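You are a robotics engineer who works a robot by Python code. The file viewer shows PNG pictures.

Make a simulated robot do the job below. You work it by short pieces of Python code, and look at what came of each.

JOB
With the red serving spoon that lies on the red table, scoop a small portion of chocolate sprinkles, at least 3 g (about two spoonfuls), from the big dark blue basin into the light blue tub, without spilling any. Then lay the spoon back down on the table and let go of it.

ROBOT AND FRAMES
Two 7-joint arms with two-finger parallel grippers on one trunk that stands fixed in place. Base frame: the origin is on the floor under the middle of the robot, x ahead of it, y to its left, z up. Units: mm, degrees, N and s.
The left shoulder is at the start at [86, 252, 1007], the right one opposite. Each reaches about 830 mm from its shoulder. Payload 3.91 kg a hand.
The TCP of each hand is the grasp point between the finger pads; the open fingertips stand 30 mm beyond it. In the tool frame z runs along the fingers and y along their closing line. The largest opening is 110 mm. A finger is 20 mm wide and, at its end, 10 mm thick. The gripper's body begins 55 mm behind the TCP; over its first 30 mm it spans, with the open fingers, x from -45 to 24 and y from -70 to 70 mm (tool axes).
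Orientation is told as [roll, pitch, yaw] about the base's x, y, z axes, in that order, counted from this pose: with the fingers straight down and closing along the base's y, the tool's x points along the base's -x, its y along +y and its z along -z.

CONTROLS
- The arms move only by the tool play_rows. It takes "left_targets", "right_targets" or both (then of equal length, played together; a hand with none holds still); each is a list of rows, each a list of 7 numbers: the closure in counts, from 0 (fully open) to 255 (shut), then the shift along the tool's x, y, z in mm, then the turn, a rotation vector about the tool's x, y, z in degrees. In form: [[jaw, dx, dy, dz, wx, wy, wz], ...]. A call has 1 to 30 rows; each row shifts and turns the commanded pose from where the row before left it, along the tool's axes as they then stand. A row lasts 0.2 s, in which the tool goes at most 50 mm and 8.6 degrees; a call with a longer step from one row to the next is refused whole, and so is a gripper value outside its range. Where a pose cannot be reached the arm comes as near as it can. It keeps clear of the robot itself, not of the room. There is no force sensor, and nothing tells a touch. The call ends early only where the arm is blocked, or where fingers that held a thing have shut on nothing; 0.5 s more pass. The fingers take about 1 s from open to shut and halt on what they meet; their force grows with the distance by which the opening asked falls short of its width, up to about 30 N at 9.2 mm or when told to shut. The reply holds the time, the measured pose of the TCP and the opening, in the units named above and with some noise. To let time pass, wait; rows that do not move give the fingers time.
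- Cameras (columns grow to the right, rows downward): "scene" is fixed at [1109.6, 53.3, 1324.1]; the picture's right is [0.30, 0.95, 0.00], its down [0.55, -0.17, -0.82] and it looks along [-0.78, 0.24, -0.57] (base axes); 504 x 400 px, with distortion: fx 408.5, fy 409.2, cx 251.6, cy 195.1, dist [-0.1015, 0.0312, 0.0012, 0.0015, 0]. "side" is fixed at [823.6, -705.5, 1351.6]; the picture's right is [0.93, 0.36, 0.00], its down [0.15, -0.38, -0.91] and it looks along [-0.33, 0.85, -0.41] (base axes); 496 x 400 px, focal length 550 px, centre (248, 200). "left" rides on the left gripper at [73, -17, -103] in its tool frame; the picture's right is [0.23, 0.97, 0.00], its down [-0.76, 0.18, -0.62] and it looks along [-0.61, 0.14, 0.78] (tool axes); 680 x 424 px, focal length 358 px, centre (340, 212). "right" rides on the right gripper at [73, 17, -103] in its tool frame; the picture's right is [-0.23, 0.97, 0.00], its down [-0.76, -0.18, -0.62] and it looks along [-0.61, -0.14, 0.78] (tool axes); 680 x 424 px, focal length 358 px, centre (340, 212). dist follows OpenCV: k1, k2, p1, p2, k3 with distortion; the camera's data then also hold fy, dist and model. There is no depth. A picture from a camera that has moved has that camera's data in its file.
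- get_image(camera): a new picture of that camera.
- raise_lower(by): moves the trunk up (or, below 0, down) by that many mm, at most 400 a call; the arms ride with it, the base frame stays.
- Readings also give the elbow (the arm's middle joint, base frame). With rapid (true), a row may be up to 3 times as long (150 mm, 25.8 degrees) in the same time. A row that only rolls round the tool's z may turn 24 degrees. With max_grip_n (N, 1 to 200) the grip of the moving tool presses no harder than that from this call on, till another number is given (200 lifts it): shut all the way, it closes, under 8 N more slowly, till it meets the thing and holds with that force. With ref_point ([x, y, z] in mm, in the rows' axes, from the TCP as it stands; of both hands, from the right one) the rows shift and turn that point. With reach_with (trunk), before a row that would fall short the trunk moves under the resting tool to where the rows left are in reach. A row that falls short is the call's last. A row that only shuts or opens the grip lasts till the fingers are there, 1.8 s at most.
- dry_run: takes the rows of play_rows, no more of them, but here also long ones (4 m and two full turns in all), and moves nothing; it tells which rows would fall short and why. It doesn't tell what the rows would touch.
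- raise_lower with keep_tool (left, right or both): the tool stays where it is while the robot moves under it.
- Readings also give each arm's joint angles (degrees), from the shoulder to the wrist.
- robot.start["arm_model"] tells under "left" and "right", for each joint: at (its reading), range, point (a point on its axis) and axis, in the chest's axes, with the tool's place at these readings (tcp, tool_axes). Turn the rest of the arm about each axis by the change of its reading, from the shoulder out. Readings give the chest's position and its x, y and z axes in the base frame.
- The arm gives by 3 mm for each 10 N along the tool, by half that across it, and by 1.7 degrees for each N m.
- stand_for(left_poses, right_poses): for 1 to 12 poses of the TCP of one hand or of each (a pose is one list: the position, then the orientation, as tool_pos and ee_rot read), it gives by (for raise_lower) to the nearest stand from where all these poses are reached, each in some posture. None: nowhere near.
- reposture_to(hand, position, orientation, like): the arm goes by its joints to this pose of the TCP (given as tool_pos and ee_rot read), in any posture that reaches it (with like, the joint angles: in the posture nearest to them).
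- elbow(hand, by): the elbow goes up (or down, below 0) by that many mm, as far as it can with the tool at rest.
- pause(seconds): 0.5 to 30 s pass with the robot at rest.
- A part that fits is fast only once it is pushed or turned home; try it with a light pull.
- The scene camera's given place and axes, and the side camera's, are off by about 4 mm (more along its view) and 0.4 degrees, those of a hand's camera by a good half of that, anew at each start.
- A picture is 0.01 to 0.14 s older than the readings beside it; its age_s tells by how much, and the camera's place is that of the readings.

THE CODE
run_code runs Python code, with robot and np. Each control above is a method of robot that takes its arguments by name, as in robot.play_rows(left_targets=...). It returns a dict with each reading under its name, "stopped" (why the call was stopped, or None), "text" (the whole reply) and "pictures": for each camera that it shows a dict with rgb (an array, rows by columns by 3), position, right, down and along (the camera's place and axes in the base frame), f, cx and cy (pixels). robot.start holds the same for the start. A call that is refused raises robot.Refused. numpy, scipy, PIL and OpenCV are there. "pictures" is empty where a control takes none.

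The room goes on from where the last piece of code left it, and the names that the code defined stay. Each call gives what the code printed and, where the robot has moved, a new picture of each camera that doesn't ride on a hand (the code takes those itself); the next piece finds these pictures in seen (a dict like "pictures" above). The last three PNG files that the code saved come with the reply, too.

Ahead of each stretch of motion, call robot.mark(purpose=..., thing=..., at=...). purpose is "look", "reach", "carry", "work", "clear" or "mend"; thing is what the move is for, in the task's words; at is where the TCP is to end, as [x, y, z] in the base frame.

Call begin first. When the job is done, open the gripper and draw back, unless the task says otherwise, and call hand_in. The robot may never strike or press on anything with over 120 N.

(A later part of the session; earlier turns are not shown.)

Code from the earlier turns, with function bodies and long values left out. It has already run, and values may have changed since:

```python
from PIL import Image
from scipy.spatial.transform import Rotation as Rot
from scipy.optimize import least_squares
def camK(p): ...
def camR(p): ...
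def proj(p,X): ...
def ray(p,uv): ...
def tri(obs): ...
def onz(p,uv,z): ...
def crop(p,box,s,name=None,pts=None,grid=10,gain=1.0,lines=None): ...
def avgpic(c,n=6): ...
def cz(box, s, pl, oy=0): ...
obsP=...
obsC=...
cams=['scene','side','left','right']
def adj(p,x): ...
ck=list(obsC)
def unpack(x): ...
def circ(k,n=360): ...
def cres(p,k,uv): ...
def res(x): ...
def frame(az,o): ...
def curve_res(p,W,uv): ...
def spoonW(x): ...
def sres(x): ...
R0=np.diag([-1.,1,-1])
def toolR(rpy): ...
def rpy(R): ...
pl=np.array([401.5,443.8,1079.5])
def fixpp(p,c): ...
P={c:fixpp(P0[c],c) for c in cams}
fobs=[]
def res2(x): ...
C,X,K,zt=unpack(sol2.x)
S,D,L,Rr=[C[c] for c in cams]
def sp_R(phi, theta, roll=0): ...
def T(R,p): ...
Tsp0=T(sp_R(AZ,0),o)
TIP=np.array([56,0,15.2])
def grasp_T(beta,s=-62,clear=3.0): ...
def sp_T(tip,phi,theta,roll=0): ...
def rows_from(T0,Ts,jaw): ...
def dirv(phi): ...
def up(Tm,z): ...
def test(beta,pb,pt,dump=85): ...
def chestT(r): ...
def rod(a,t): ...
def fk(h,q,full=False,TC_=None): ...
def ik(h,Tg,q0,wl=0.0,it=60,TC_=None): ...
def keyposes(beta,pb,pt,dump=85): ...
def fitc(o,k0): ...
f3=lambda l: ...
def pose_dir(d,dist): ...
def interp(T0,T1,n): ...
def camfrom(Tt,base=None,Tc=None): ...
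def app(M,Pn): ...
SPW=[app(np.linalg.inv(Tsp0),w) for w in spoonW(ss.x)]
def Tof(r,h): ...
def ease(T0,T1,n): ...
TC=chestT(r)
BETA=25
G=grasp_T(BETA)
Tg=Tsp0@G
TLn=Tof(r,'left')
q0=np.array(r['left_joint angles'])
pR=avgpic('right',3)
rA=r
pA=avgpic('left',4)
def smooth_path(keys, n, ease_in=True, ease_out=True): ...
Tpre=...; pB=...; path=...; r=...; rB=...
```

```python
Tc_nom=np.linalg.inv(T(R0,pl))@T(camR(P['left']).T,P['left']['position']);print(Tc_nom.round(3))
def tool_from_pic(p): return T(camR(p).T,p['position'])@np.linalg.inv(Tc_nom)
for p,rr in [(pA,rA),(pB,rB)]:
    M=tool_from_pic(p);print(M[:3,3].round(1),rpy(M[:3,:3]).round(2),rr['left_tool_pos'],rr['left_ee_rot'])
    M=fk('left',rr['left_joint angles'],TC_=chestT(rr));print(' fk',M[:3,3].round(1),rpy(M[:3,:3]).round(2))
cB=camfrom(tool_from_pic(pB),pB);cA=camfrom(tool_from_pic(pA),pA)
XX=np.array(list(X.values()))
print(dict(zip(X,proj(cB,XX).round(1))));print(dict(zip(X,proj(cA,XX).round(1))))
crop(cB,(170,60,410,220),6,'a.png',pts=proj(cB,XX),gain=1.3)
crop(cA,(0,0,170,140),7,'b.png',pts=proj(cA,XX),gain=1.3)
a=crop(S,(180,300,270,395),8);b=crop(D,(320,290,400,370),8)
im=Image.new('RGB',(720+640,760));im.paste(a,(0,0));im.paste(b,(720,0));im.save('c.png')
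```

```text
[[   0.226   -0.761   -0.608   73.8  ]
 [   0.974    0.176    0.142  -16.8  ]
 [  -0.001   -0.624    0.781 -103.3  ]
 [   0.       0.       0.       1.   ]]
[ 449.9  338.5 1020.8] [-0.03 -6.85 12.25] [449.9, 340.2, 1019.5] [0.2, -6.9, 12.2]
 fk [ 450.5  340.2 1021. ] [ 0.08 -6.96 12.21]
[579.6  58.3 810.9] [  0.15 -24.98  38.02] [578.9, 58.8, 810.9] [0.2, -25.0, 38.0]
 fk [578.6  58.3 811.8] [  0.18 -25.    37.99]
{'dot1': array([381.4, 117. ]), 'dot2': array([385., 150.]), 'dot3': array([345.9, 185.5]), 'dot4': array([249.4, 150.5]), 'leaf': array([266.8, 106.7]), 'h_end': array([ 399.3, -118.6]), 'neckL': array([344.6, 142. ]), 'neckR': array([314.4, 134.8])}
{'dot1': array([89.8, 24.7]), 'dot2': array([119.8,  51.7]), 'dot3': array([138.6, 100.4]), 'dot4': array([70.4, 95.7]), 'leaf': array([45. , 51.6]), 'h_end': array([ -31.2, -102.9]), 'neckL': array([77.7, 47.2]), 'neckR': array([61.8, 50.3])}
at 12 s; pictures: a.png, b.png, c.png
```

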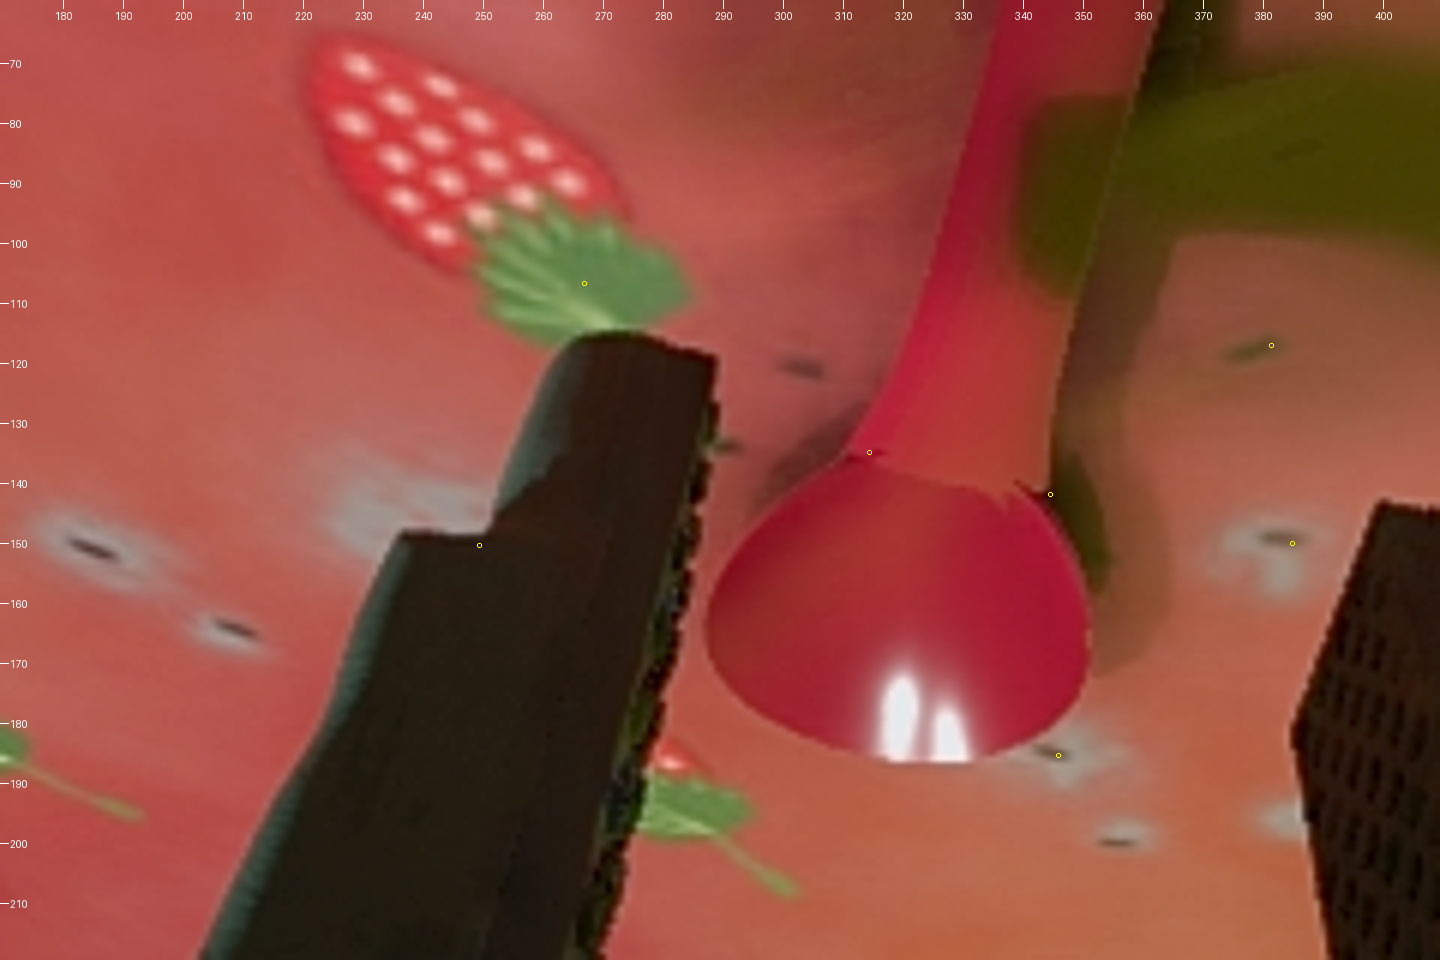

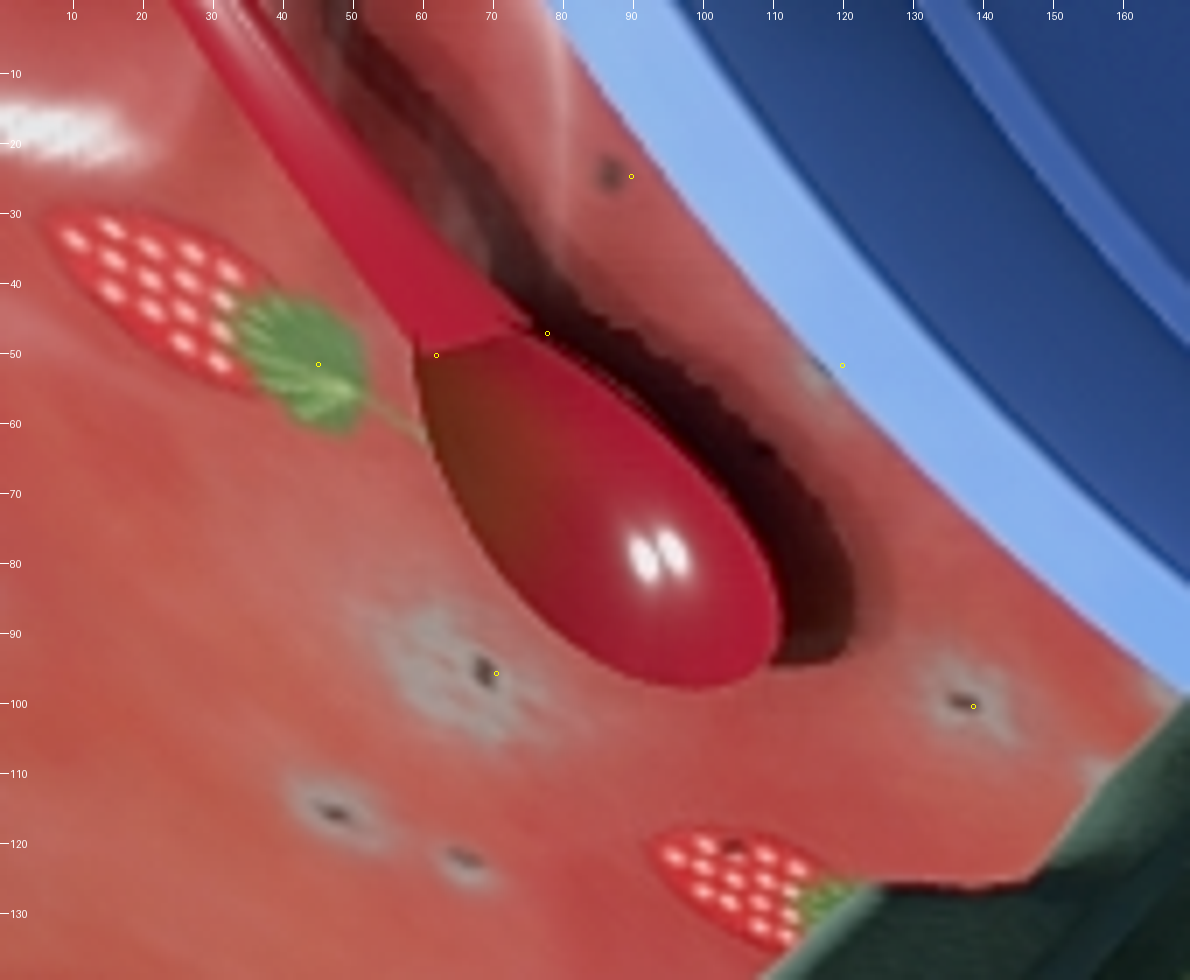

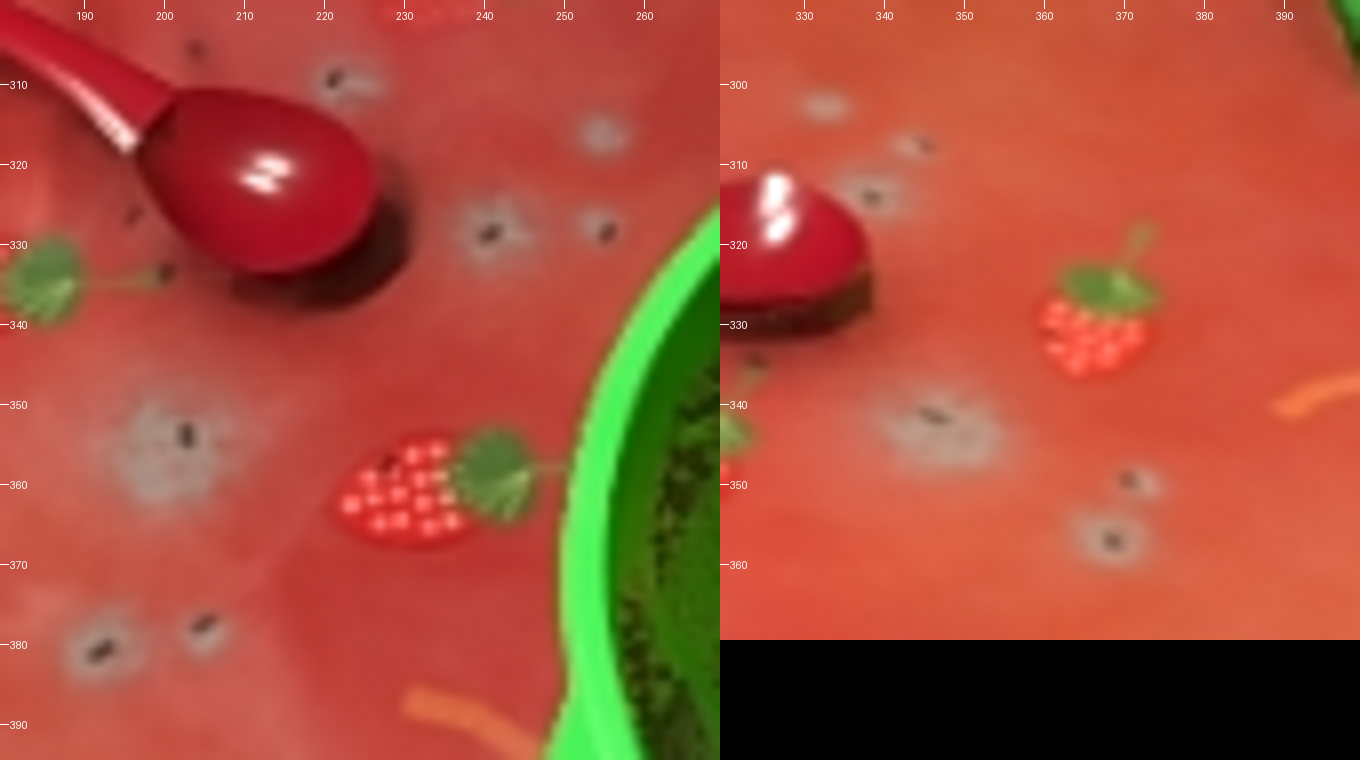

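```python
obsP['dot1'].update(B=(377.6,117.8),A=(86.9,24.5));obsP['dot2'].update(B=(382.6,149));obsP['dot3'].update(B=(344.5,184.9),A=(137.2,99.7))
obsP['dot4'].update(A=(68.9,95.4));obsP['leaf'].update(B=(265.7,105.8),A=(42.6,51.4))
obsP['neckL'].update(B=(343.8,141.5),A=(75.3,46));obsP['neckR'].update(B=(310.5,134.5),A=(58.9,49.5))
obsP['dot5']={'scene':(192.1,380.8),'side':(368.6,357),'B':(184.6,150.9),'A':(47.4,115.7)}
obsP['dot6']={'scene':(205,377.5),'side':(370.5,349.6),'B':(208.5,164.4),'A':(66.2,122.2)}
obsP['dot7']={'scene':(255.4,328.4),'side':(345,307.6),'B':(355.9,199.8)}
obsP['dot8']={'scene':(196.1,326.4),'side':(314.4,333.8),'B':(302.9,120.7)}
tablepts=[k for k in obsP if k.startswith('dot')]+['leaf']
obsC['spr']['A']=cz((0,0),2,[(472,5),(505,42),(555,72),(610,86),(670,84),(725,66),(770,36),(795,5)])
obsC['basin_in']['A']=cz((0,0),2,[(450,235),(540,267),(640,278),(740,265),(840,222),(920,160),(980,85),(1020,10)])+cz((0,0),7,[(680,10),(800,180),(950,360),(1100,505),(1185,577)])
obsC['tub']['A']=cz((0,0),2,[(984,300),(1005,235),(1060,170),(1150,105),(1250,55),(1350,25),(1130,448),(1250,428),(1350,385)])
def meanT(Ts): return T(Rot.from_matrix([t[:3,:3] for t in Ts]).mean().as_matrix(),np.mean([t[:3,3] for t in Ts],0))
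TA=meanT([tool_from_pic(pA),Tof(rA,'left')]);TB=meanT([tool_from_pic(pB),Tof(rB,'left')])
Tview={'left':T(R0,[402,443.7,1079.4]),'A':TA,'B':TB};base={'left':P['left'],'A':pA,'B':pB}
pk=list(obsP)
def dT(x): return T(Rot.from_rotvec(np.radians(x[3:6])).as_matrix(),x[:3])
Tc0=Tc_nom.copy();Tc0[:3,3]=[73,-17,-103]
def unp(x):
    Cc={c:adj(P[c],x[6*i:6*i+6]) for i,c in enumerate(['scene','side','right'])}
    Tc=Tc0@dT(x[18:24])
    for i,v in enumerate(Tview): Cc[v]=camfrom(Tview[v]@dT(x[24+6*i:30+6*i]),base[v],Tc)
    Xx={k:x[42+3*i:45+3*i] for i,k in enumerate(pk)};o=42+3*len(pk)
    return Cc,Xx,{k:x[o+4*i:o+4*i+4] for i,k in enumerate(ck)},x[-1],Tc
fl={(9.7,-55,29.7):(200.3,98.5),(-9.7,-55,29.7):(200.8,143.5),(9.7,55,29.7):(475,159.5),(-9.7,55,29.7):(455.5,196),(9.7,-21.5,29.7):(289,118.5),(9.7,21.5,29.7):(399.3,142.8),(-9.7,21.5,29.7):(384.5,181.5)}
def res3(x):
    Cc,Xx,Kk,z,Tc=unp(x);r=[]
    for i,(a,b) in enumerate([(3,.3),(3,.3),(2,.2),(2,.2),(.6,.1),(.6,.1),(.6,.1)]): r+=list(x[6*i:6*i+3]/a)+list(x[6*i+3:6*i+6]/b)
    for k in pk:
        for c,uv in obsP[k].items(): r+=list((proj(Cc[c],Xx[k])[0]-uv)/(.3 if k.startswith('dot') else .8))
        if k in tablepts: r.append((Xx[k][2]-z)/.3)
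    for k in ck:
        for c,uv in obsC[k].items(): r+=list(cres(Cc[c],Kk[k],uv)/(1.2 if k=='spr' else .7))
    for c,W,uv,s in fobs:
        if c!='left': r+=list((proj(Cc[c],W)[0]-uv)/s)
    c0=camfrom(np.eye(4),None,Tc)
    for k,uv in fl.items(): r+=list((proj(c0,k)[0]-uv)/1.5)
    return np.array(r)
C.update(A=cA,B=cB)
x0=np.r_[np.zeros(42),np.concatenate([tri([(C[c],uv) for c,uv in obsP[k].items()])[0] for k in pk]),np.concatenate([K[k] for k in ck]),720]
s3=least_squares(res3,x0,loss='soft_l1')
C,X,K,zt3,TLcam=unp(s3.x);cov=np.linalg.inv(s3.jac.T@s3.jac)
print(s3.cost,len(s3.fun),zt3,np.sqrt(cov[-1,-1]));print(s3.x[:42].reshape(7,6).round(2));print(TLcam.round(3))
for k in X:print(k,X[k].round(1),app(np.linalg.inv(Tsp0),X[k]).round(1))
for k in K:print(k,K[k].round(1))
S,D,L,Rr=[C[c] for c in cams]
print('bag corner',tri([(L,(435.8,127.2)),(C['A'],(521.5,137))]),tri([(L,(507.5,37)),(C['A'],(637.5,58))]))
```

```text
85.5159513511684 377 720.153193607848 0.8887662898209078
[[ 7.87 -0.14  2.6  -0.1   0.09  0.22]
 [ 1.3   0.54 -1.57  0.14 -0.11 -0.07]
 [-0.47  1.06 -2.69  0.16 -0.37 -0.14]
 [-0.04 -0.81  3.92 -0.33 -0.02 -0.24]
 [ 0.51  0.39  0.07  0.05  0.06 -0.07]
 [-0.06 -0.72 -0.04 -0.07 -0.14  0.02]
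 [ 0.05  0.15 -0.49  0.01 -0.01  0.02]]
[[  0.229  -0.756  -0.613  71.223]
 [  0.973   0.18    0.142 -16.621]
 [  0.002  -0.629   0.777 -99.437]
 [  0.      0.      0.      1.   ]]
dot1 [607.4 115.2 721.1] [[-12.4  27.    0.8]]
dot2 [623.5 144.4 719.8] [[18.3 40.  -0.5]]
dot3 [676.4 167.2 720.2] [[74.1 25.2 -0.1]]
dot4 [707.2  92.  720.2] [[ 51.6 -52.9  -0.1]]
leaf [659.8  69.5 720.1] [[  0.6 -41.3  -0.2]]
h_end [539.1  25.2 721.6] [[-121.7   -1.5    1.3]]
neckL [628.8 109.8 733.7] [[ 1.1  9.5 13.4]]
neckR [641.   93.4 733.8] [[  0.5 -10.8  13.5]]
dot5 [751.1  65.3 720.1] [[  69.7 -101.    -0.2]]
dot6 [751.2  86.2 720.1] [[ 82.7 -84.7  -0.2]]
dot7 [683.8 192.4 720.1] [[95.4 40.4 -0.2]]
dot8 [649.1  91.9 720.3] [[  6.  -17.1  -0. ]]
basin_in [423.  292.  845.2 141.7]
spr [424.7 291.7 735.3 100.4]
tub [434.7 580.1 855.3 100.4]
basin_step [424.7 291.2 815.4 133.5]
bag corner (array([506.05979057, 598.35273468, 740.49844479]), [array([ 0. , -0.1]), array([-0. ,  0.1])]) (array([385.50248514, 636.66449926, 733.83932266]), [array([ 0. , -0.2]), array([-0.2,  0.2])])
at 12 s; pictures: none, as the robot has not moved
```

```python
bc=np.array([424.2,291.6]);tc=np.array([434.7,580.1])
Tsp0=Tsp0@T(sp_R(.3,0),[.8,-.65,-.15]);Tg=Tsp0@G
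Tcur=TB
rows=rows_from(Tcur,ease(Tcur,Tg,6),[160,168,176,184,190,190])+[[255,0,0,0,0,0,0]]
robot.mark(purpose='reach',thing='red serving spoon',at=[float(v) for v in Tg[:3,3].round()])
r=robot.play_rows(left_targets=rows)
def brief(r):
    print({k:r[k] for k in r if k in('stopped','time_s','chest position') or k.startswith('left')})
brief(r);rC=r
pC=avgpic('left',4);TCc=meanT([tool_from_pic(pC),Tof(r,'left')]);print(TCc[:3,3],Tg[:3,3])
cC=camfrom(TCc,pC)
def fixed(c,n=4):
    q=dict(C[c]);q['rgb']=avgpic(c,n)['rgb'];return q
crop(cC,(180,0,520,300),4,'a.png',lines=[proj(cC,app(Tsp0,w)) for w in SPW],gain=1.4)
s_,d_=fixed('scene'),fixed('side')
crop(s_,(140,265,250,345),9,'b.png',lines=[proj(s_,app(Tsp0,SPW[0]))]);crop(d_,(235,285,355,355),9,'c.png',lines=[proj(d_,app(Tsp0,SPW[0]))])
```

```text
{'stopped': None, 'time_s': 14.2, 'left_tool_pos': [576.2, 56.8, 752.9], 'left_ee_rot': [-0.2, -25.3, 38.7], 'left_opening': 12.1, 'left_joint angles': [100.9, 9.0, -97.4, 76.3, 50.7, -85.2, 112.8], 'left_elbow': [387.4, 277.5, 1007.5], "left joints allow a turn about the tool's z of": [290.0, -110.0], 'chest position': [51.6, 0.0, 1122.3]}
[576.4335251   56.00682972 753.15367414] [578.32437702  56.60370431 754.56541623]
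at 14 s; pictures: scene, side, a.png, b.png, c.png
```

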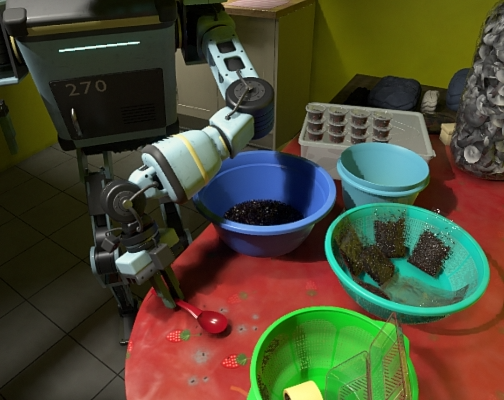

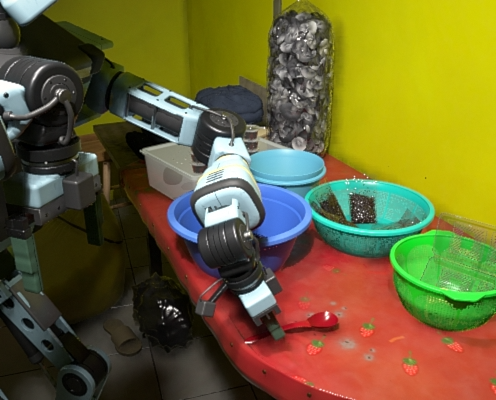

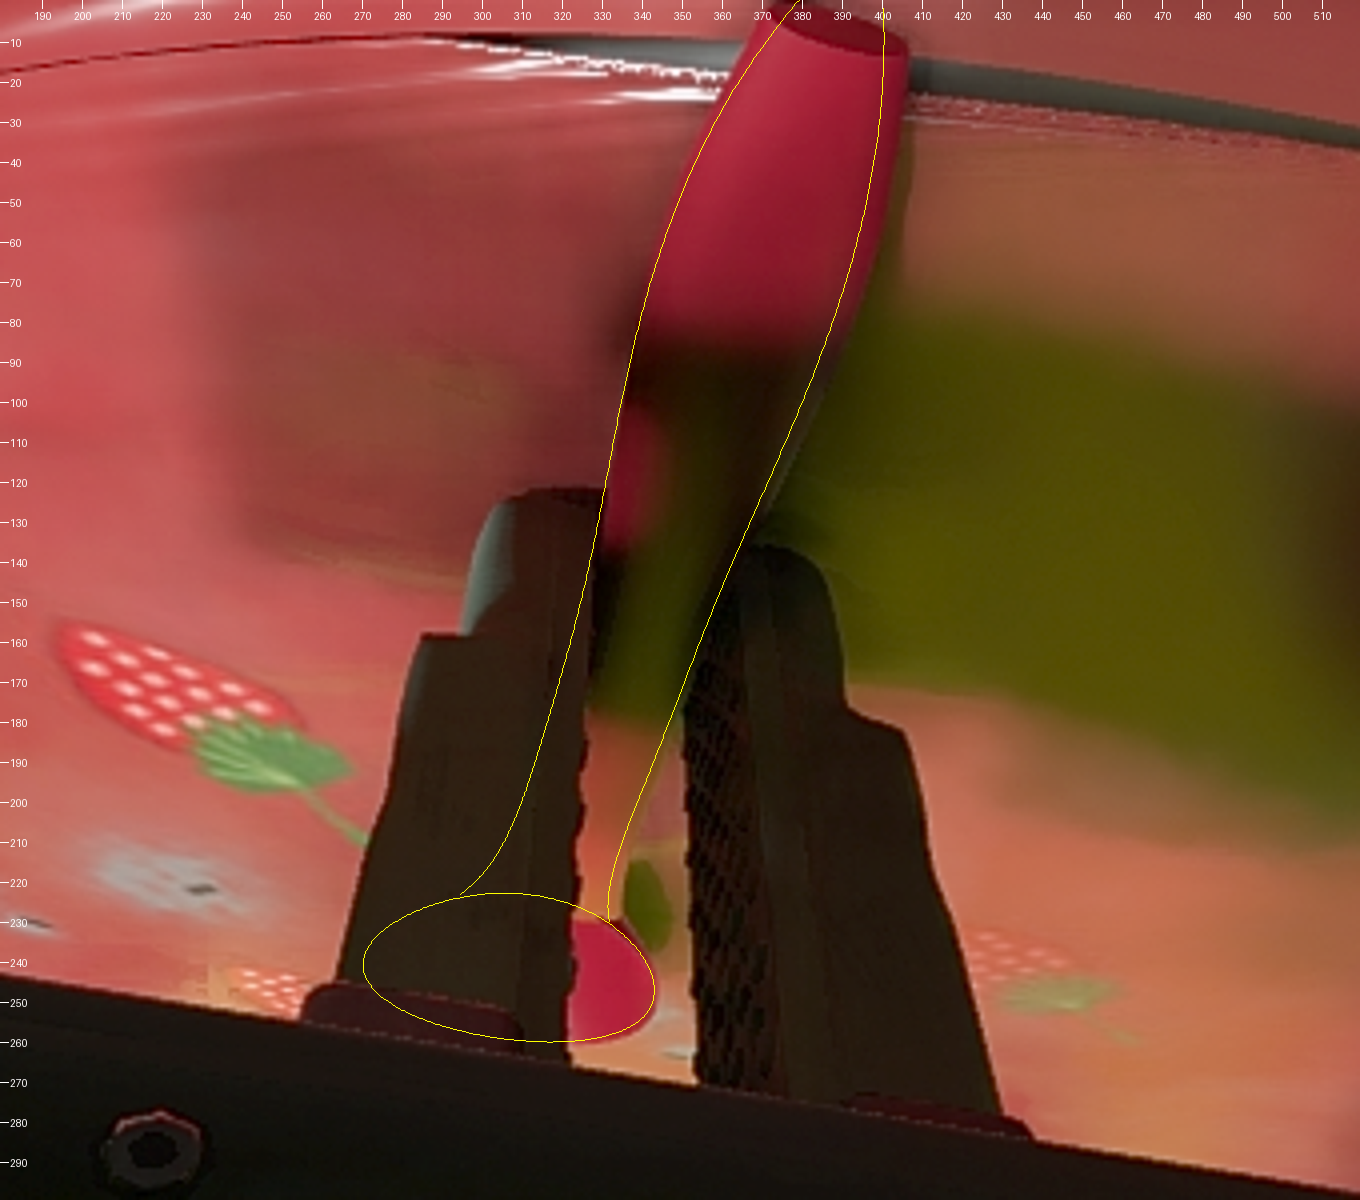

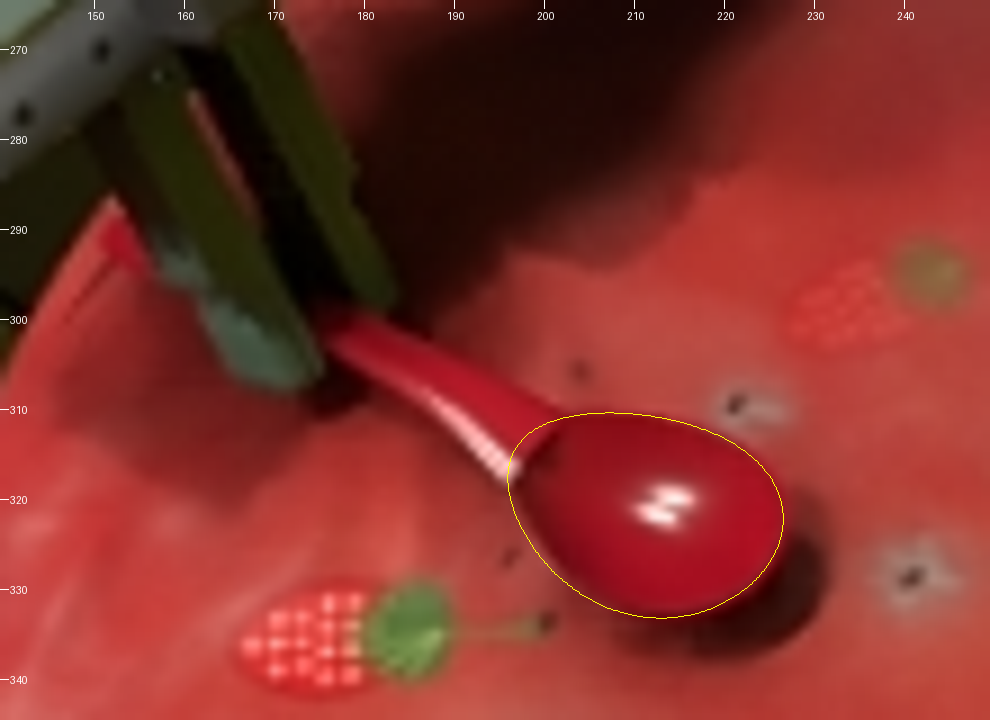

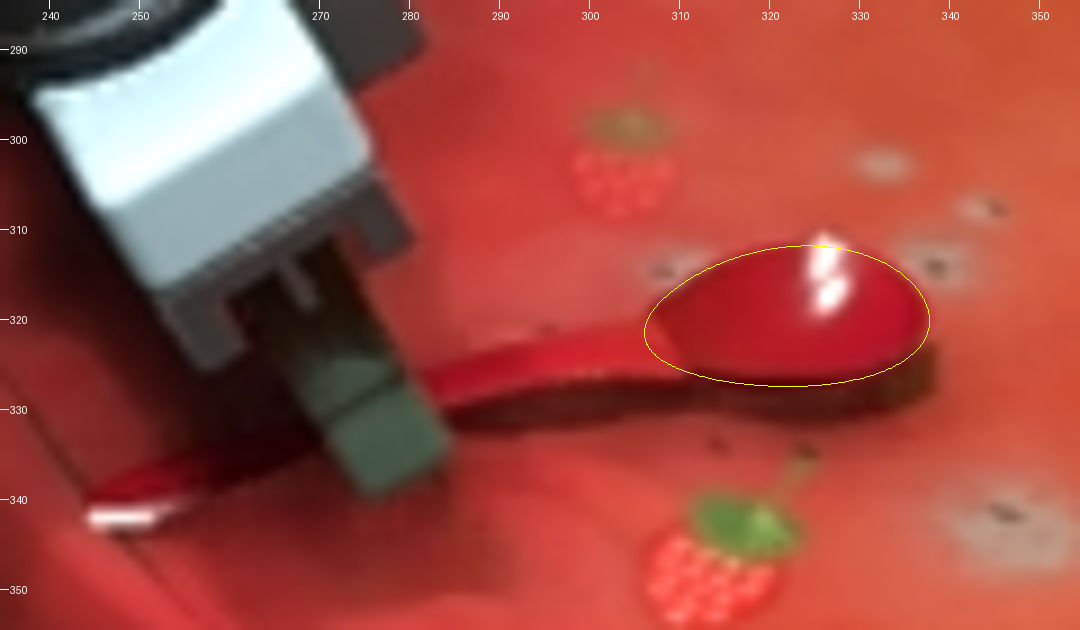

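```python
Tcmd=Tpre@np.linalg.inv(TB)@Tg;print(Tcmd[:3,3],rpy(Tcmd[:3,:3]))
Tplace=Tcmd.copy()
Tsp1=Tsp0@T(sp_R(.5,0),[0,.8,0.3]);GA=np.linalg.inv(Tsp1)@TCc;GI=np.linalg.inv(GA)
print('tip in tool',app(GI,TIP))
# check of the IK model against what the arm did
q=np.array(rA['left_joint angles'])
for Ti in path: q,e=ik('left',Ti,q)
print(q.round(),rB['left_joint angles'])
# point clouds
rimp=SPW[0][::10];cen=np.array([30,0,14.6])
bowl=np.vstack([np.c_[cen[:2]+(rimp[:,:2]-cen[:2])*f,np.full(len(rimp),14.6-14.6*(1-f*f)**.7)] for f in [0,.2,.4,.55,.7,.8,.88,.95,1]])
spoonP=np.vstack([bowl,SPW[1][::15]-[0,0,2],SPW[2][::15]-[0,0,2]])
def box(xs,ys,zs): return np.array([[x,y,z] for x in np.linspace(*xs,3) for y in np.linspace(*ys,5) for z in np.linspace(*zs,3)])
handP=np.vstack([box((68,104),(-40,8),(-134,-96)),box((-24,24),(-64,64),(-108,-55)),box((-45,-20),(-18,18),(-100,-60)),box((-11,11),(-21,21),(-55,30)),box((-40,40),(-40,40),(-230,-108))])
def segd(Q,poly):
    poly=np.array(poly,float);a=poly[:-1];b=poly[1:];ab=b-a
    t=np.clip(((Q[:,None]-a)*ab).sum(2)/(ab*ab).sum(1),0,1)
    return np.linalg.norm(Q[:,None]-a-t[...,None]*ab,axis=2).min()
BW=[(94,723),(100.4,735),(131,815),(135,816),(141,845),(155,845),(157,835)];TW=[(75,722),(100,855),(102,855),(107,838)]
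def clr(W):
    rz=lambda c:np.c_[np.linalg.norm(W[:,:2]-c,axis=1),W[:,2]]
    return segd(rz(bc),BW),segd(rz(tc),TW),W[:,2].min()
cups=np.array([[228,497,916],[257,546,916],[284,594,916],[315,641,916.]])
def check(path,q,show=True):
    q=np.array(q,float)
    for i,Ti in enumerate(path):
        q,e=ik('left',Ti,q);ps=fk('left',q,True)[1]
        arm=np.vstack([np.linspace(ps[1],ps[3],10),np.linspace(ps[3],ps[5],10)])
        dc=np.linalg.norm(arm[:,None]-cups,axis=2).min()
        Sp=Ti@GI
        if show:print(i,'tip',app(Sp,TIP)[0].round(),'th',round(np.degrees(np.arctan2(-Sp[2,0],Sp[2,2]))),'spoon',np.round(clr(app(Sp,spoonP)),1),'hand',np.round(clr(app(Ti,handP))),'q',q.round(),round(e,1),'elb',ps[3][2].round(),'cups',round(dc))
    return q
from scipy.interpolate import PchipInterpolator
def sp_path(keys):
    # keys: (row, x,y,z, phi,theta,roll) of the spoon tip; starts and ends at rest
    k=np.array(keys,float);t=np.r_[k[0,0]-1,k[:,0],k[-1,0]+1];v=np.vstack([k[0,1:],k[:,1:],k[-1,1:]])
    f=PchipInterpolator(t,v)
    return [sp_T(a[:3],*a[3:])@GA for a in f(np.arange(1,k[-1,0]+1))]
def sp_state(Tt):
    Sp=Tt@GI;return [*app(Sp,TIP)[0],*Rot.from_matrix(Sp[:3,:3]).as_euler('ZYX',degrees=True)]
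def low(th): return -((bowl-TIP)@sp_R(0,th).T)[:,2].min()
print([(t,round(low(t),1)) for t in (0,10,15,20,25,30,35,40,50)])
def Bk(row,r_,z,th,phi=80,side=0): return [row,*(bc+r_*dirv(phi)+side*dirv(phi+90)),z,phi,th,0]
s_now=sp_state(Tcmd);print(np.round(s_now,1))
p1=sp_path([[0,*s_now],[4,s_now[0]-15,s_now[1]+2,815,42,6,0],[9,570,185,885,60,26,0],[14,455,258,850,77,48,0],Bk(19,-22,762,56)])
q1=check(p1,rC['left_joint angles']);print(np.abs(rows_from(Tcmd,p1,255)).max(0))
```

```text
[576.21841853  54.85427923 753.401272  ] [ -0.1732321  -25.00975108  38.69168646]
tip in tool [[-110.22243165    0.35424506   71.34256169]]
[106.  11. -95.  82.  55. -90. 112.] [105.8, 11.1, -94.2, 81.4, 54.8, -90.6, 111.3]
[(0, np.float64(15.2)), (10, np.float64(11.0)), (15, np.float64(9.0)), (20, np.float64(7.4)), (25, np.float64(5.9)), (30, np.float64(4.5)), (35, np.float64(3.5)), (40, np.float64(2.6)), (50, np.float64(1.3))]
[677.6 136.3 735.3  39.    0.2   0. ]
0 tip [676. 136. 745.] th 1 spoon [141.5 391.9 729.8] hand [ 62. 380. 732.] q [102.   9. -96.  77.  52. -86. 113.] 0.0 elb 1010.0 cups 267
1 tip [673. 137. 767.] th 2 spoon [125.9 385.6 752.7] hand [ 61. 379. 757.] q [104.  10. -94.  80.  55. -89. 113.] 0.0 elb 1021.0 cups 268
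2 tip [668. 137. 793.] th 4 spoon [110.2 379.3 779.9] hand [ 70. 381. 788.] q [106.  12. -92.  82.  58. -92. 113.] 0.0 elb 1035.0 cups 270
3 tip [663. 138. 815.] th 6 spoon [ 99.7 374.6 802.5] hand [ 84. 384. 814.] q [108.  12. -89.  84.  62. -94. 113.] 0.0 elb 1047.0 cups 272
4 tip [652. 142. 833.] th 9 spoon [ 88.9 367.3 821.4] hand [ 93. 386. 838.] q [109.  13. -87.  85.  65. -97. 114.] 0.0 elb 1056.0 cups 272
5 tip [635. 150. 852.] th 13 spoon [ 75.1 354.7 841.6] hand [ 89. 386. 865.] q [ 110.   15.  -83.   87.   70. -100.  117.] 0.0 elb 1064.0 cups 270
6 tip [614. 161. 868.] th 17 spoon [ 60.2 339.5 859.9] hand [ 88. 384. 892.] q [ 111.   18.  -79.   89.   75. -102.  121.] 0.0 elb 1071.0 cups 265
7 tip [592. 173. 880.] th 22 spoon [ 48.7 323.1 873.5] hand [ 91. 379. 914.] q [ 111.   21.  -75.   92.   80. -104.  125.] 0.0 elb 1074.0 cups 257
8 tip [570. 185. 885.] th 26 spoon [ 40.4 307.  879.4] hand [ 93. 370. 928.] q [ 110.   24.  -72.   96.   84. -104.  129.] 0.0 elb 1072.0 cups 245
9 tip [547. 199. 883.] th 31 spoon [ 33.6 287.8 878.6] hand [ 91. 356. 933.] q [ 109.   29.  -69.  100.   87. -103.  133.] 0.0 elb 1066.0 cups 226
10 tip [520. 217. 877.] th 36 spoon [ 31.3 265.  874.1] hand [ 91. 336. 936.] q [ 106.   34.  -66.  105.   91. -101.  137.] 0.0 elb 1057.0 cups 201
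11 tip [493. 235. 870.] th 41 spoon [ 41.5 242.7 867. ] hand [ 91. 309. 935.] q [103.  41. -62. 110.  94. -98. 139.] 0.0 elb 1049.0 cups 172
12 tip [470. 250. 860.] th 45 spoon [ 57.7 225.1 858.1] hand [ 88. 284. 932.] q [ 99.  47. -59. 115.  97. -95. 140.] 0.0 elb 1042.0 cups 149
13 tip [455. 258. 850.] th 48 spoon [ 68.9 215.2 848.4] hand [ 85. 266. 926.] q [ 96.  52. -58. 117.  99. -91. 140.] 0.0 elb 1038.0 cups 134
14 tip [445. 262. 834.] th 50 spoon [ 73.  210.9 833.1] hand [ 77. 250. 914.] q [ 93.  55. -57. 119.  99. -88. 139.] 0.0 elb 1032.0 cups 122
15 tip [435. 265. 812.] th 53 spoon [ 68.2 209.3 810.7] hand [ 63. 232. 894.] q [ 89.  58. -57. 121.  99. -84. 137.] 0.0 elb 1026.0 cups 113
16 tip [427. 268. 788.] th 54 spoon [ 56.9 211.4 787.2] hand [ 48. 215. 872.] q [ 85.  60. -57. 121.  98. -80. 134.] 0.0 elb 1020.0 cups 108
17 tip [422. 269. 770.] th 56 spoon [ 46.9 215.2 768.6] hand [ 39. 201. 855.] q [ 82.  62. -57. 121.  97. -77. 132.] 0.0 elb 1016.0 cups 106
18 tip [420. 270. 762.] th 56 spoon [ 42.7 217.3 761.1] hand [ 37. 196. 848.] q [ 81.  62. -57. 121.  97. -76. 131.] 0.0 elb 1015.0 cups 104
[255.          14.9060493   25.35430499  29.02744731   0.97428104   5.01155641   4.3592016 ]
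at 14 s; pictures: none, as the robot has not moved
```

```python
p1=sp_path([[0,*s_now],[4,s_now[0]-15,s_now[1]+2,815,42,6,0],[9,570,185,888,60,26,0],[13,470,245,872,75,44,0],Bk(16,-22,840,52)])
q1=check(p1,rC['left_joint angles'],False);print(q1.round(),fk('left',q1,True)[1][3].round())
print(min(clr(app(t@GI,spoonP))[0] for t in p1))
def play(path,jaw=255,purpose=None,thing=None):
    global Tcmd,r
    rows=rows_from(Tcmd,path,jaw)
    d=robot.dry_run(left_targets=rows)
    if 'would fall short' in d['text']: print('NOT PLAYED',d['text']);return False
    if purpose: robot.mark(purpose=purpose,thing=thing,at=[float(v) for v in path[-1][:3,3].round()])
    r=robot.play_rows(left_targets=rows);Tcmd=path[-1];brief(r);print('cmd',Tcmd[:3,3].round(1),rpy(Tcmd[:3,:3]).round(1))
    return r['stopped'] is None
def look(pad=45,s=8,gain=1.3,over=True):
    global pL,pS,pD,Tnow
    pL=avgpic('left',4);Tnow=meanT([tool_from_pic(pL),Tof(r,'left')]);pL=camfrom(Tnow,pL);pS,pD=fixed('scene',6),fixed('side',6)
    Sp=Tnow@GI;print('spoon',np.round(sp_state(Tnow),1))
    crop(pL,(0,0,680,340),2,'a.png',lines=[proj(pL,app(Sp,w)) for w in SPW] if over else None,gain=gain,grid=20)
    ims=[]
    for p in (pS,pD):
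        u,v=proj(p,app(Sp,[15,0,14]))[0].round().astype(int)
        ims.append(np.array(crop(p,(u-pad,v-pad,u+pad,v+pad),s,pts=proj(p,app(Sp,SPW[0][::25])) if over else None,gain=gain)))
    Image.fromarray(np.hstack(ims)).save('b.png')
if play(p1,purpose='carry',thing='red serving spoon to the big dark blue basin'):
    r=robot.elbow(hand='left',by=120);brief(r)
look()
```

```text
[ 91.  60. -54. 124. 101. -86. 141.] [ 245.  527. 1038.]
36.51274719399369
{'stopped': None, 'time_s': 17.9, 'left_tool_pos': [406.9, 205.3, 952.1], 'left_ee_rot': [-0.6, 26.8, 79.7], 'left_opening': 12.1, 'left_joint angles': [96.3, 61.5, -61.0, 124.0, 103.0, -82.3, 139.9], 'left_elbow': [240.0, 532.2, 1052.4], "left joints allow a turn about the tool's z of": [310.0, -30.0], 'chest position': [51.9, -0.4, 1121.1]}
cmd [408.3 204.7 953.3] [-0.5 26.7 79.7]
{'stopped': None, 'time_s': 19.9, 'left_tool_pos': [408.2, 204.7, 952.2], 'left_ee_rot': [-0.5, 26.8, 79.7], 'left_opening': 12.1, 'left_joint angles': [141.6, 62.2, -114.8, 123.9, 115.7, -61.0, 132.1], 'left_elbow': [238.5, 534.9, 1167.9], 'chest position': [51.7, -0.4, 1121.6]}
spoon [420.2 270.2 839.2  79.9  52.   -0.1]
at 20 s; pictures: scene, side, a.png, b.png
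```

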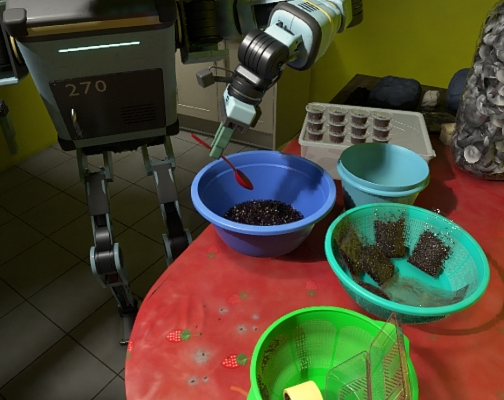

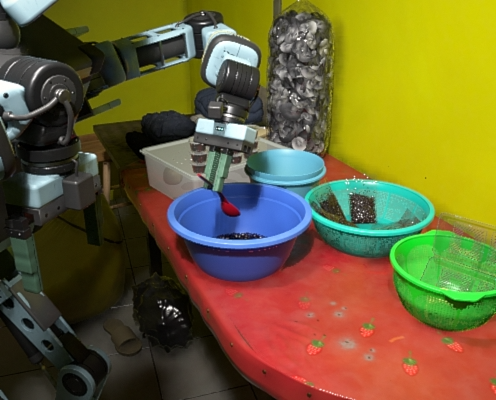

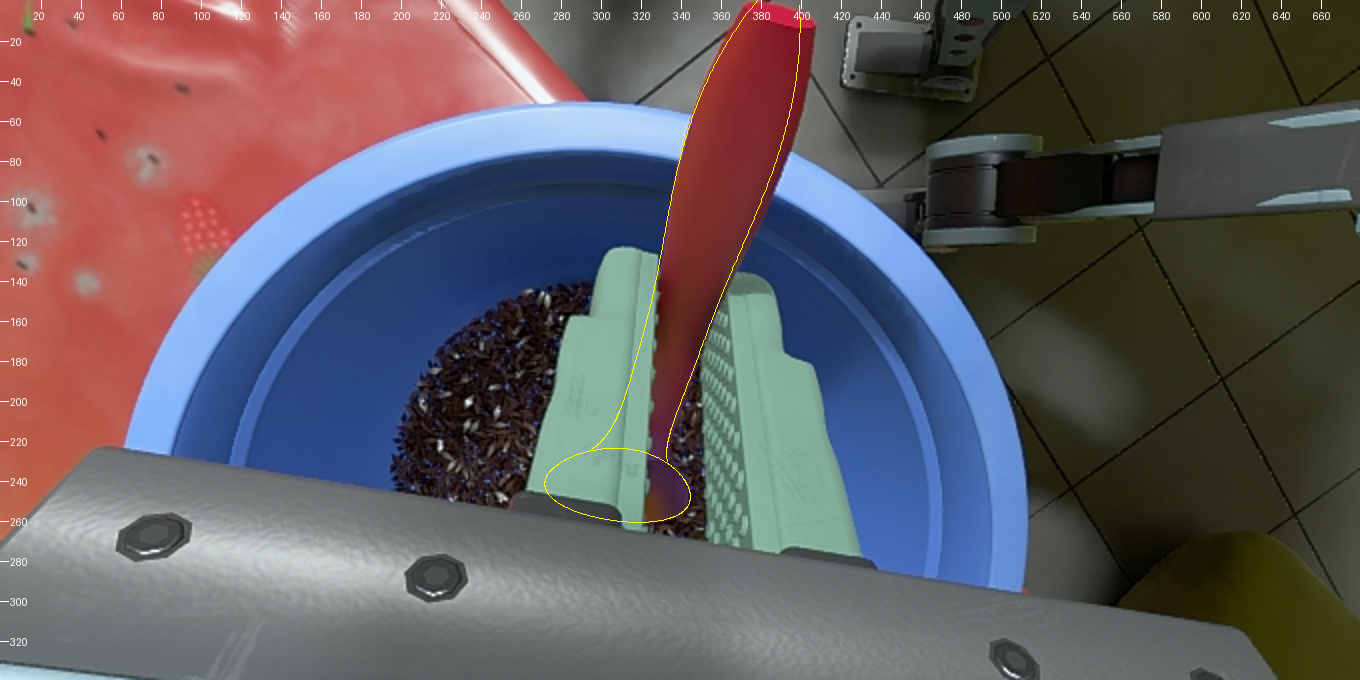

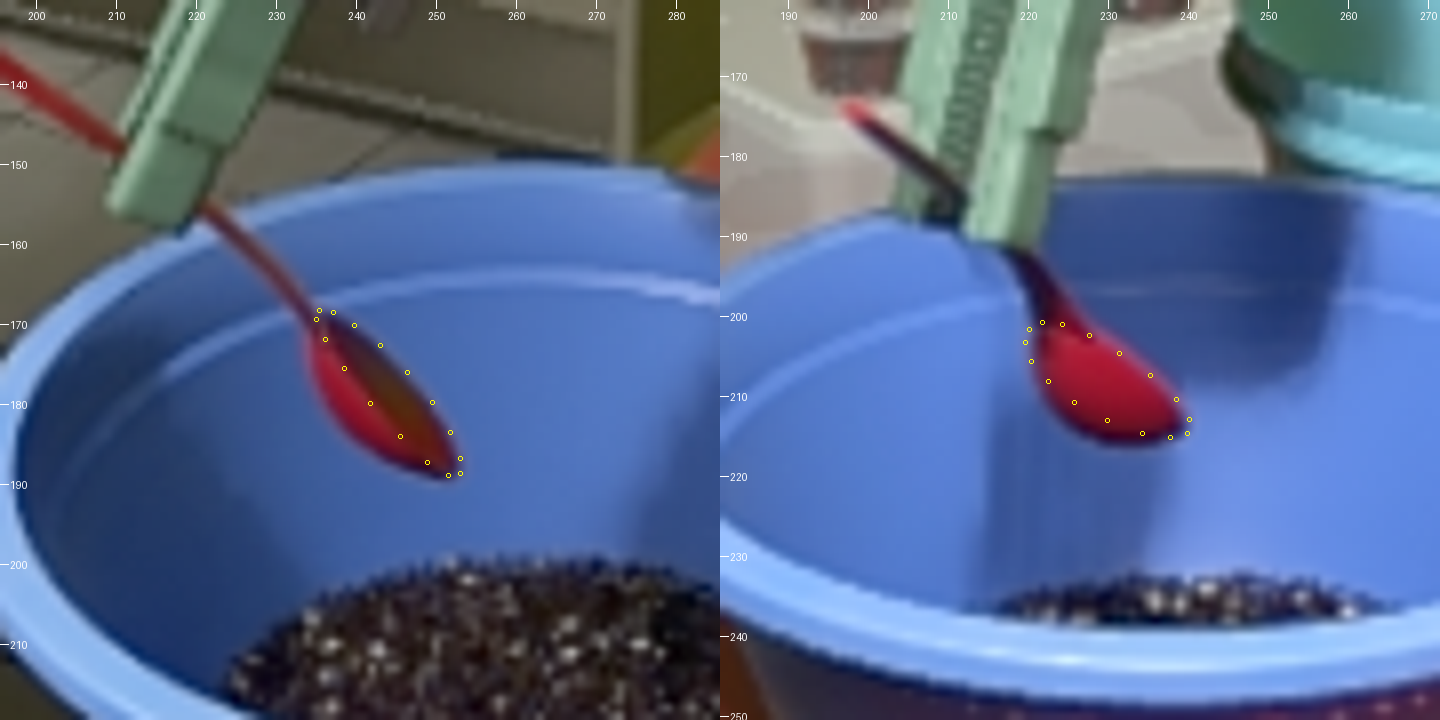

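```python
pL_ref=pL;pS_ref=pS;pD_ref=pD
from scipy.spatial import ConvexHull
def mkbowl(e): return np.vstack([np.c_[cen[:2]+(rimp[:,:2]-cen[:2])*f,np.full(len(rimp),14.6-14.6*(1-f*f)**e)] for f in [0,.2,.3,.4,.5,.6,.7,.8,.88,.95,1]])
Sp=Tnow@GI;ims=[]
for p in (pS,pD):
    u,v=proj(p,app(Sp,[28,0,10]))[0].round().astype(int);ls=[]
    for e in (.7,1.0):
        w=proj(p,app(Sp,mkbowl(e)));h=ConvexHull(w).vertices;ls.append(w[np.r_[h,h[0]]])
    ims.append(np.array(crop(p,(u-18,v-18,u+18,v+18),18,lines=ls,gain=1.3)))
Image.fromarray(np.hstack(ims)).save('a.png')
crop(pL,(40,30,540,300),3,'b.png',pts=np.vstack([proj(pL,circ(K[k],60)) for k in ('basin_in','spr','basin_step')]),gain=1.3,grid=20)
crop(pL,(190,135,300,260),9,'c.png',gain=1.8)
print(np.linalg.norm(onz(pL,[(240,200)],734)-pL['position']),(onz(pL,[(240,200)],734)-pL['position'])@pL['along']/pL['f'])
```

```text
351.1588893464838 [0.9438821]
at 20 s; pictures: a.png, b.png, c.png
```

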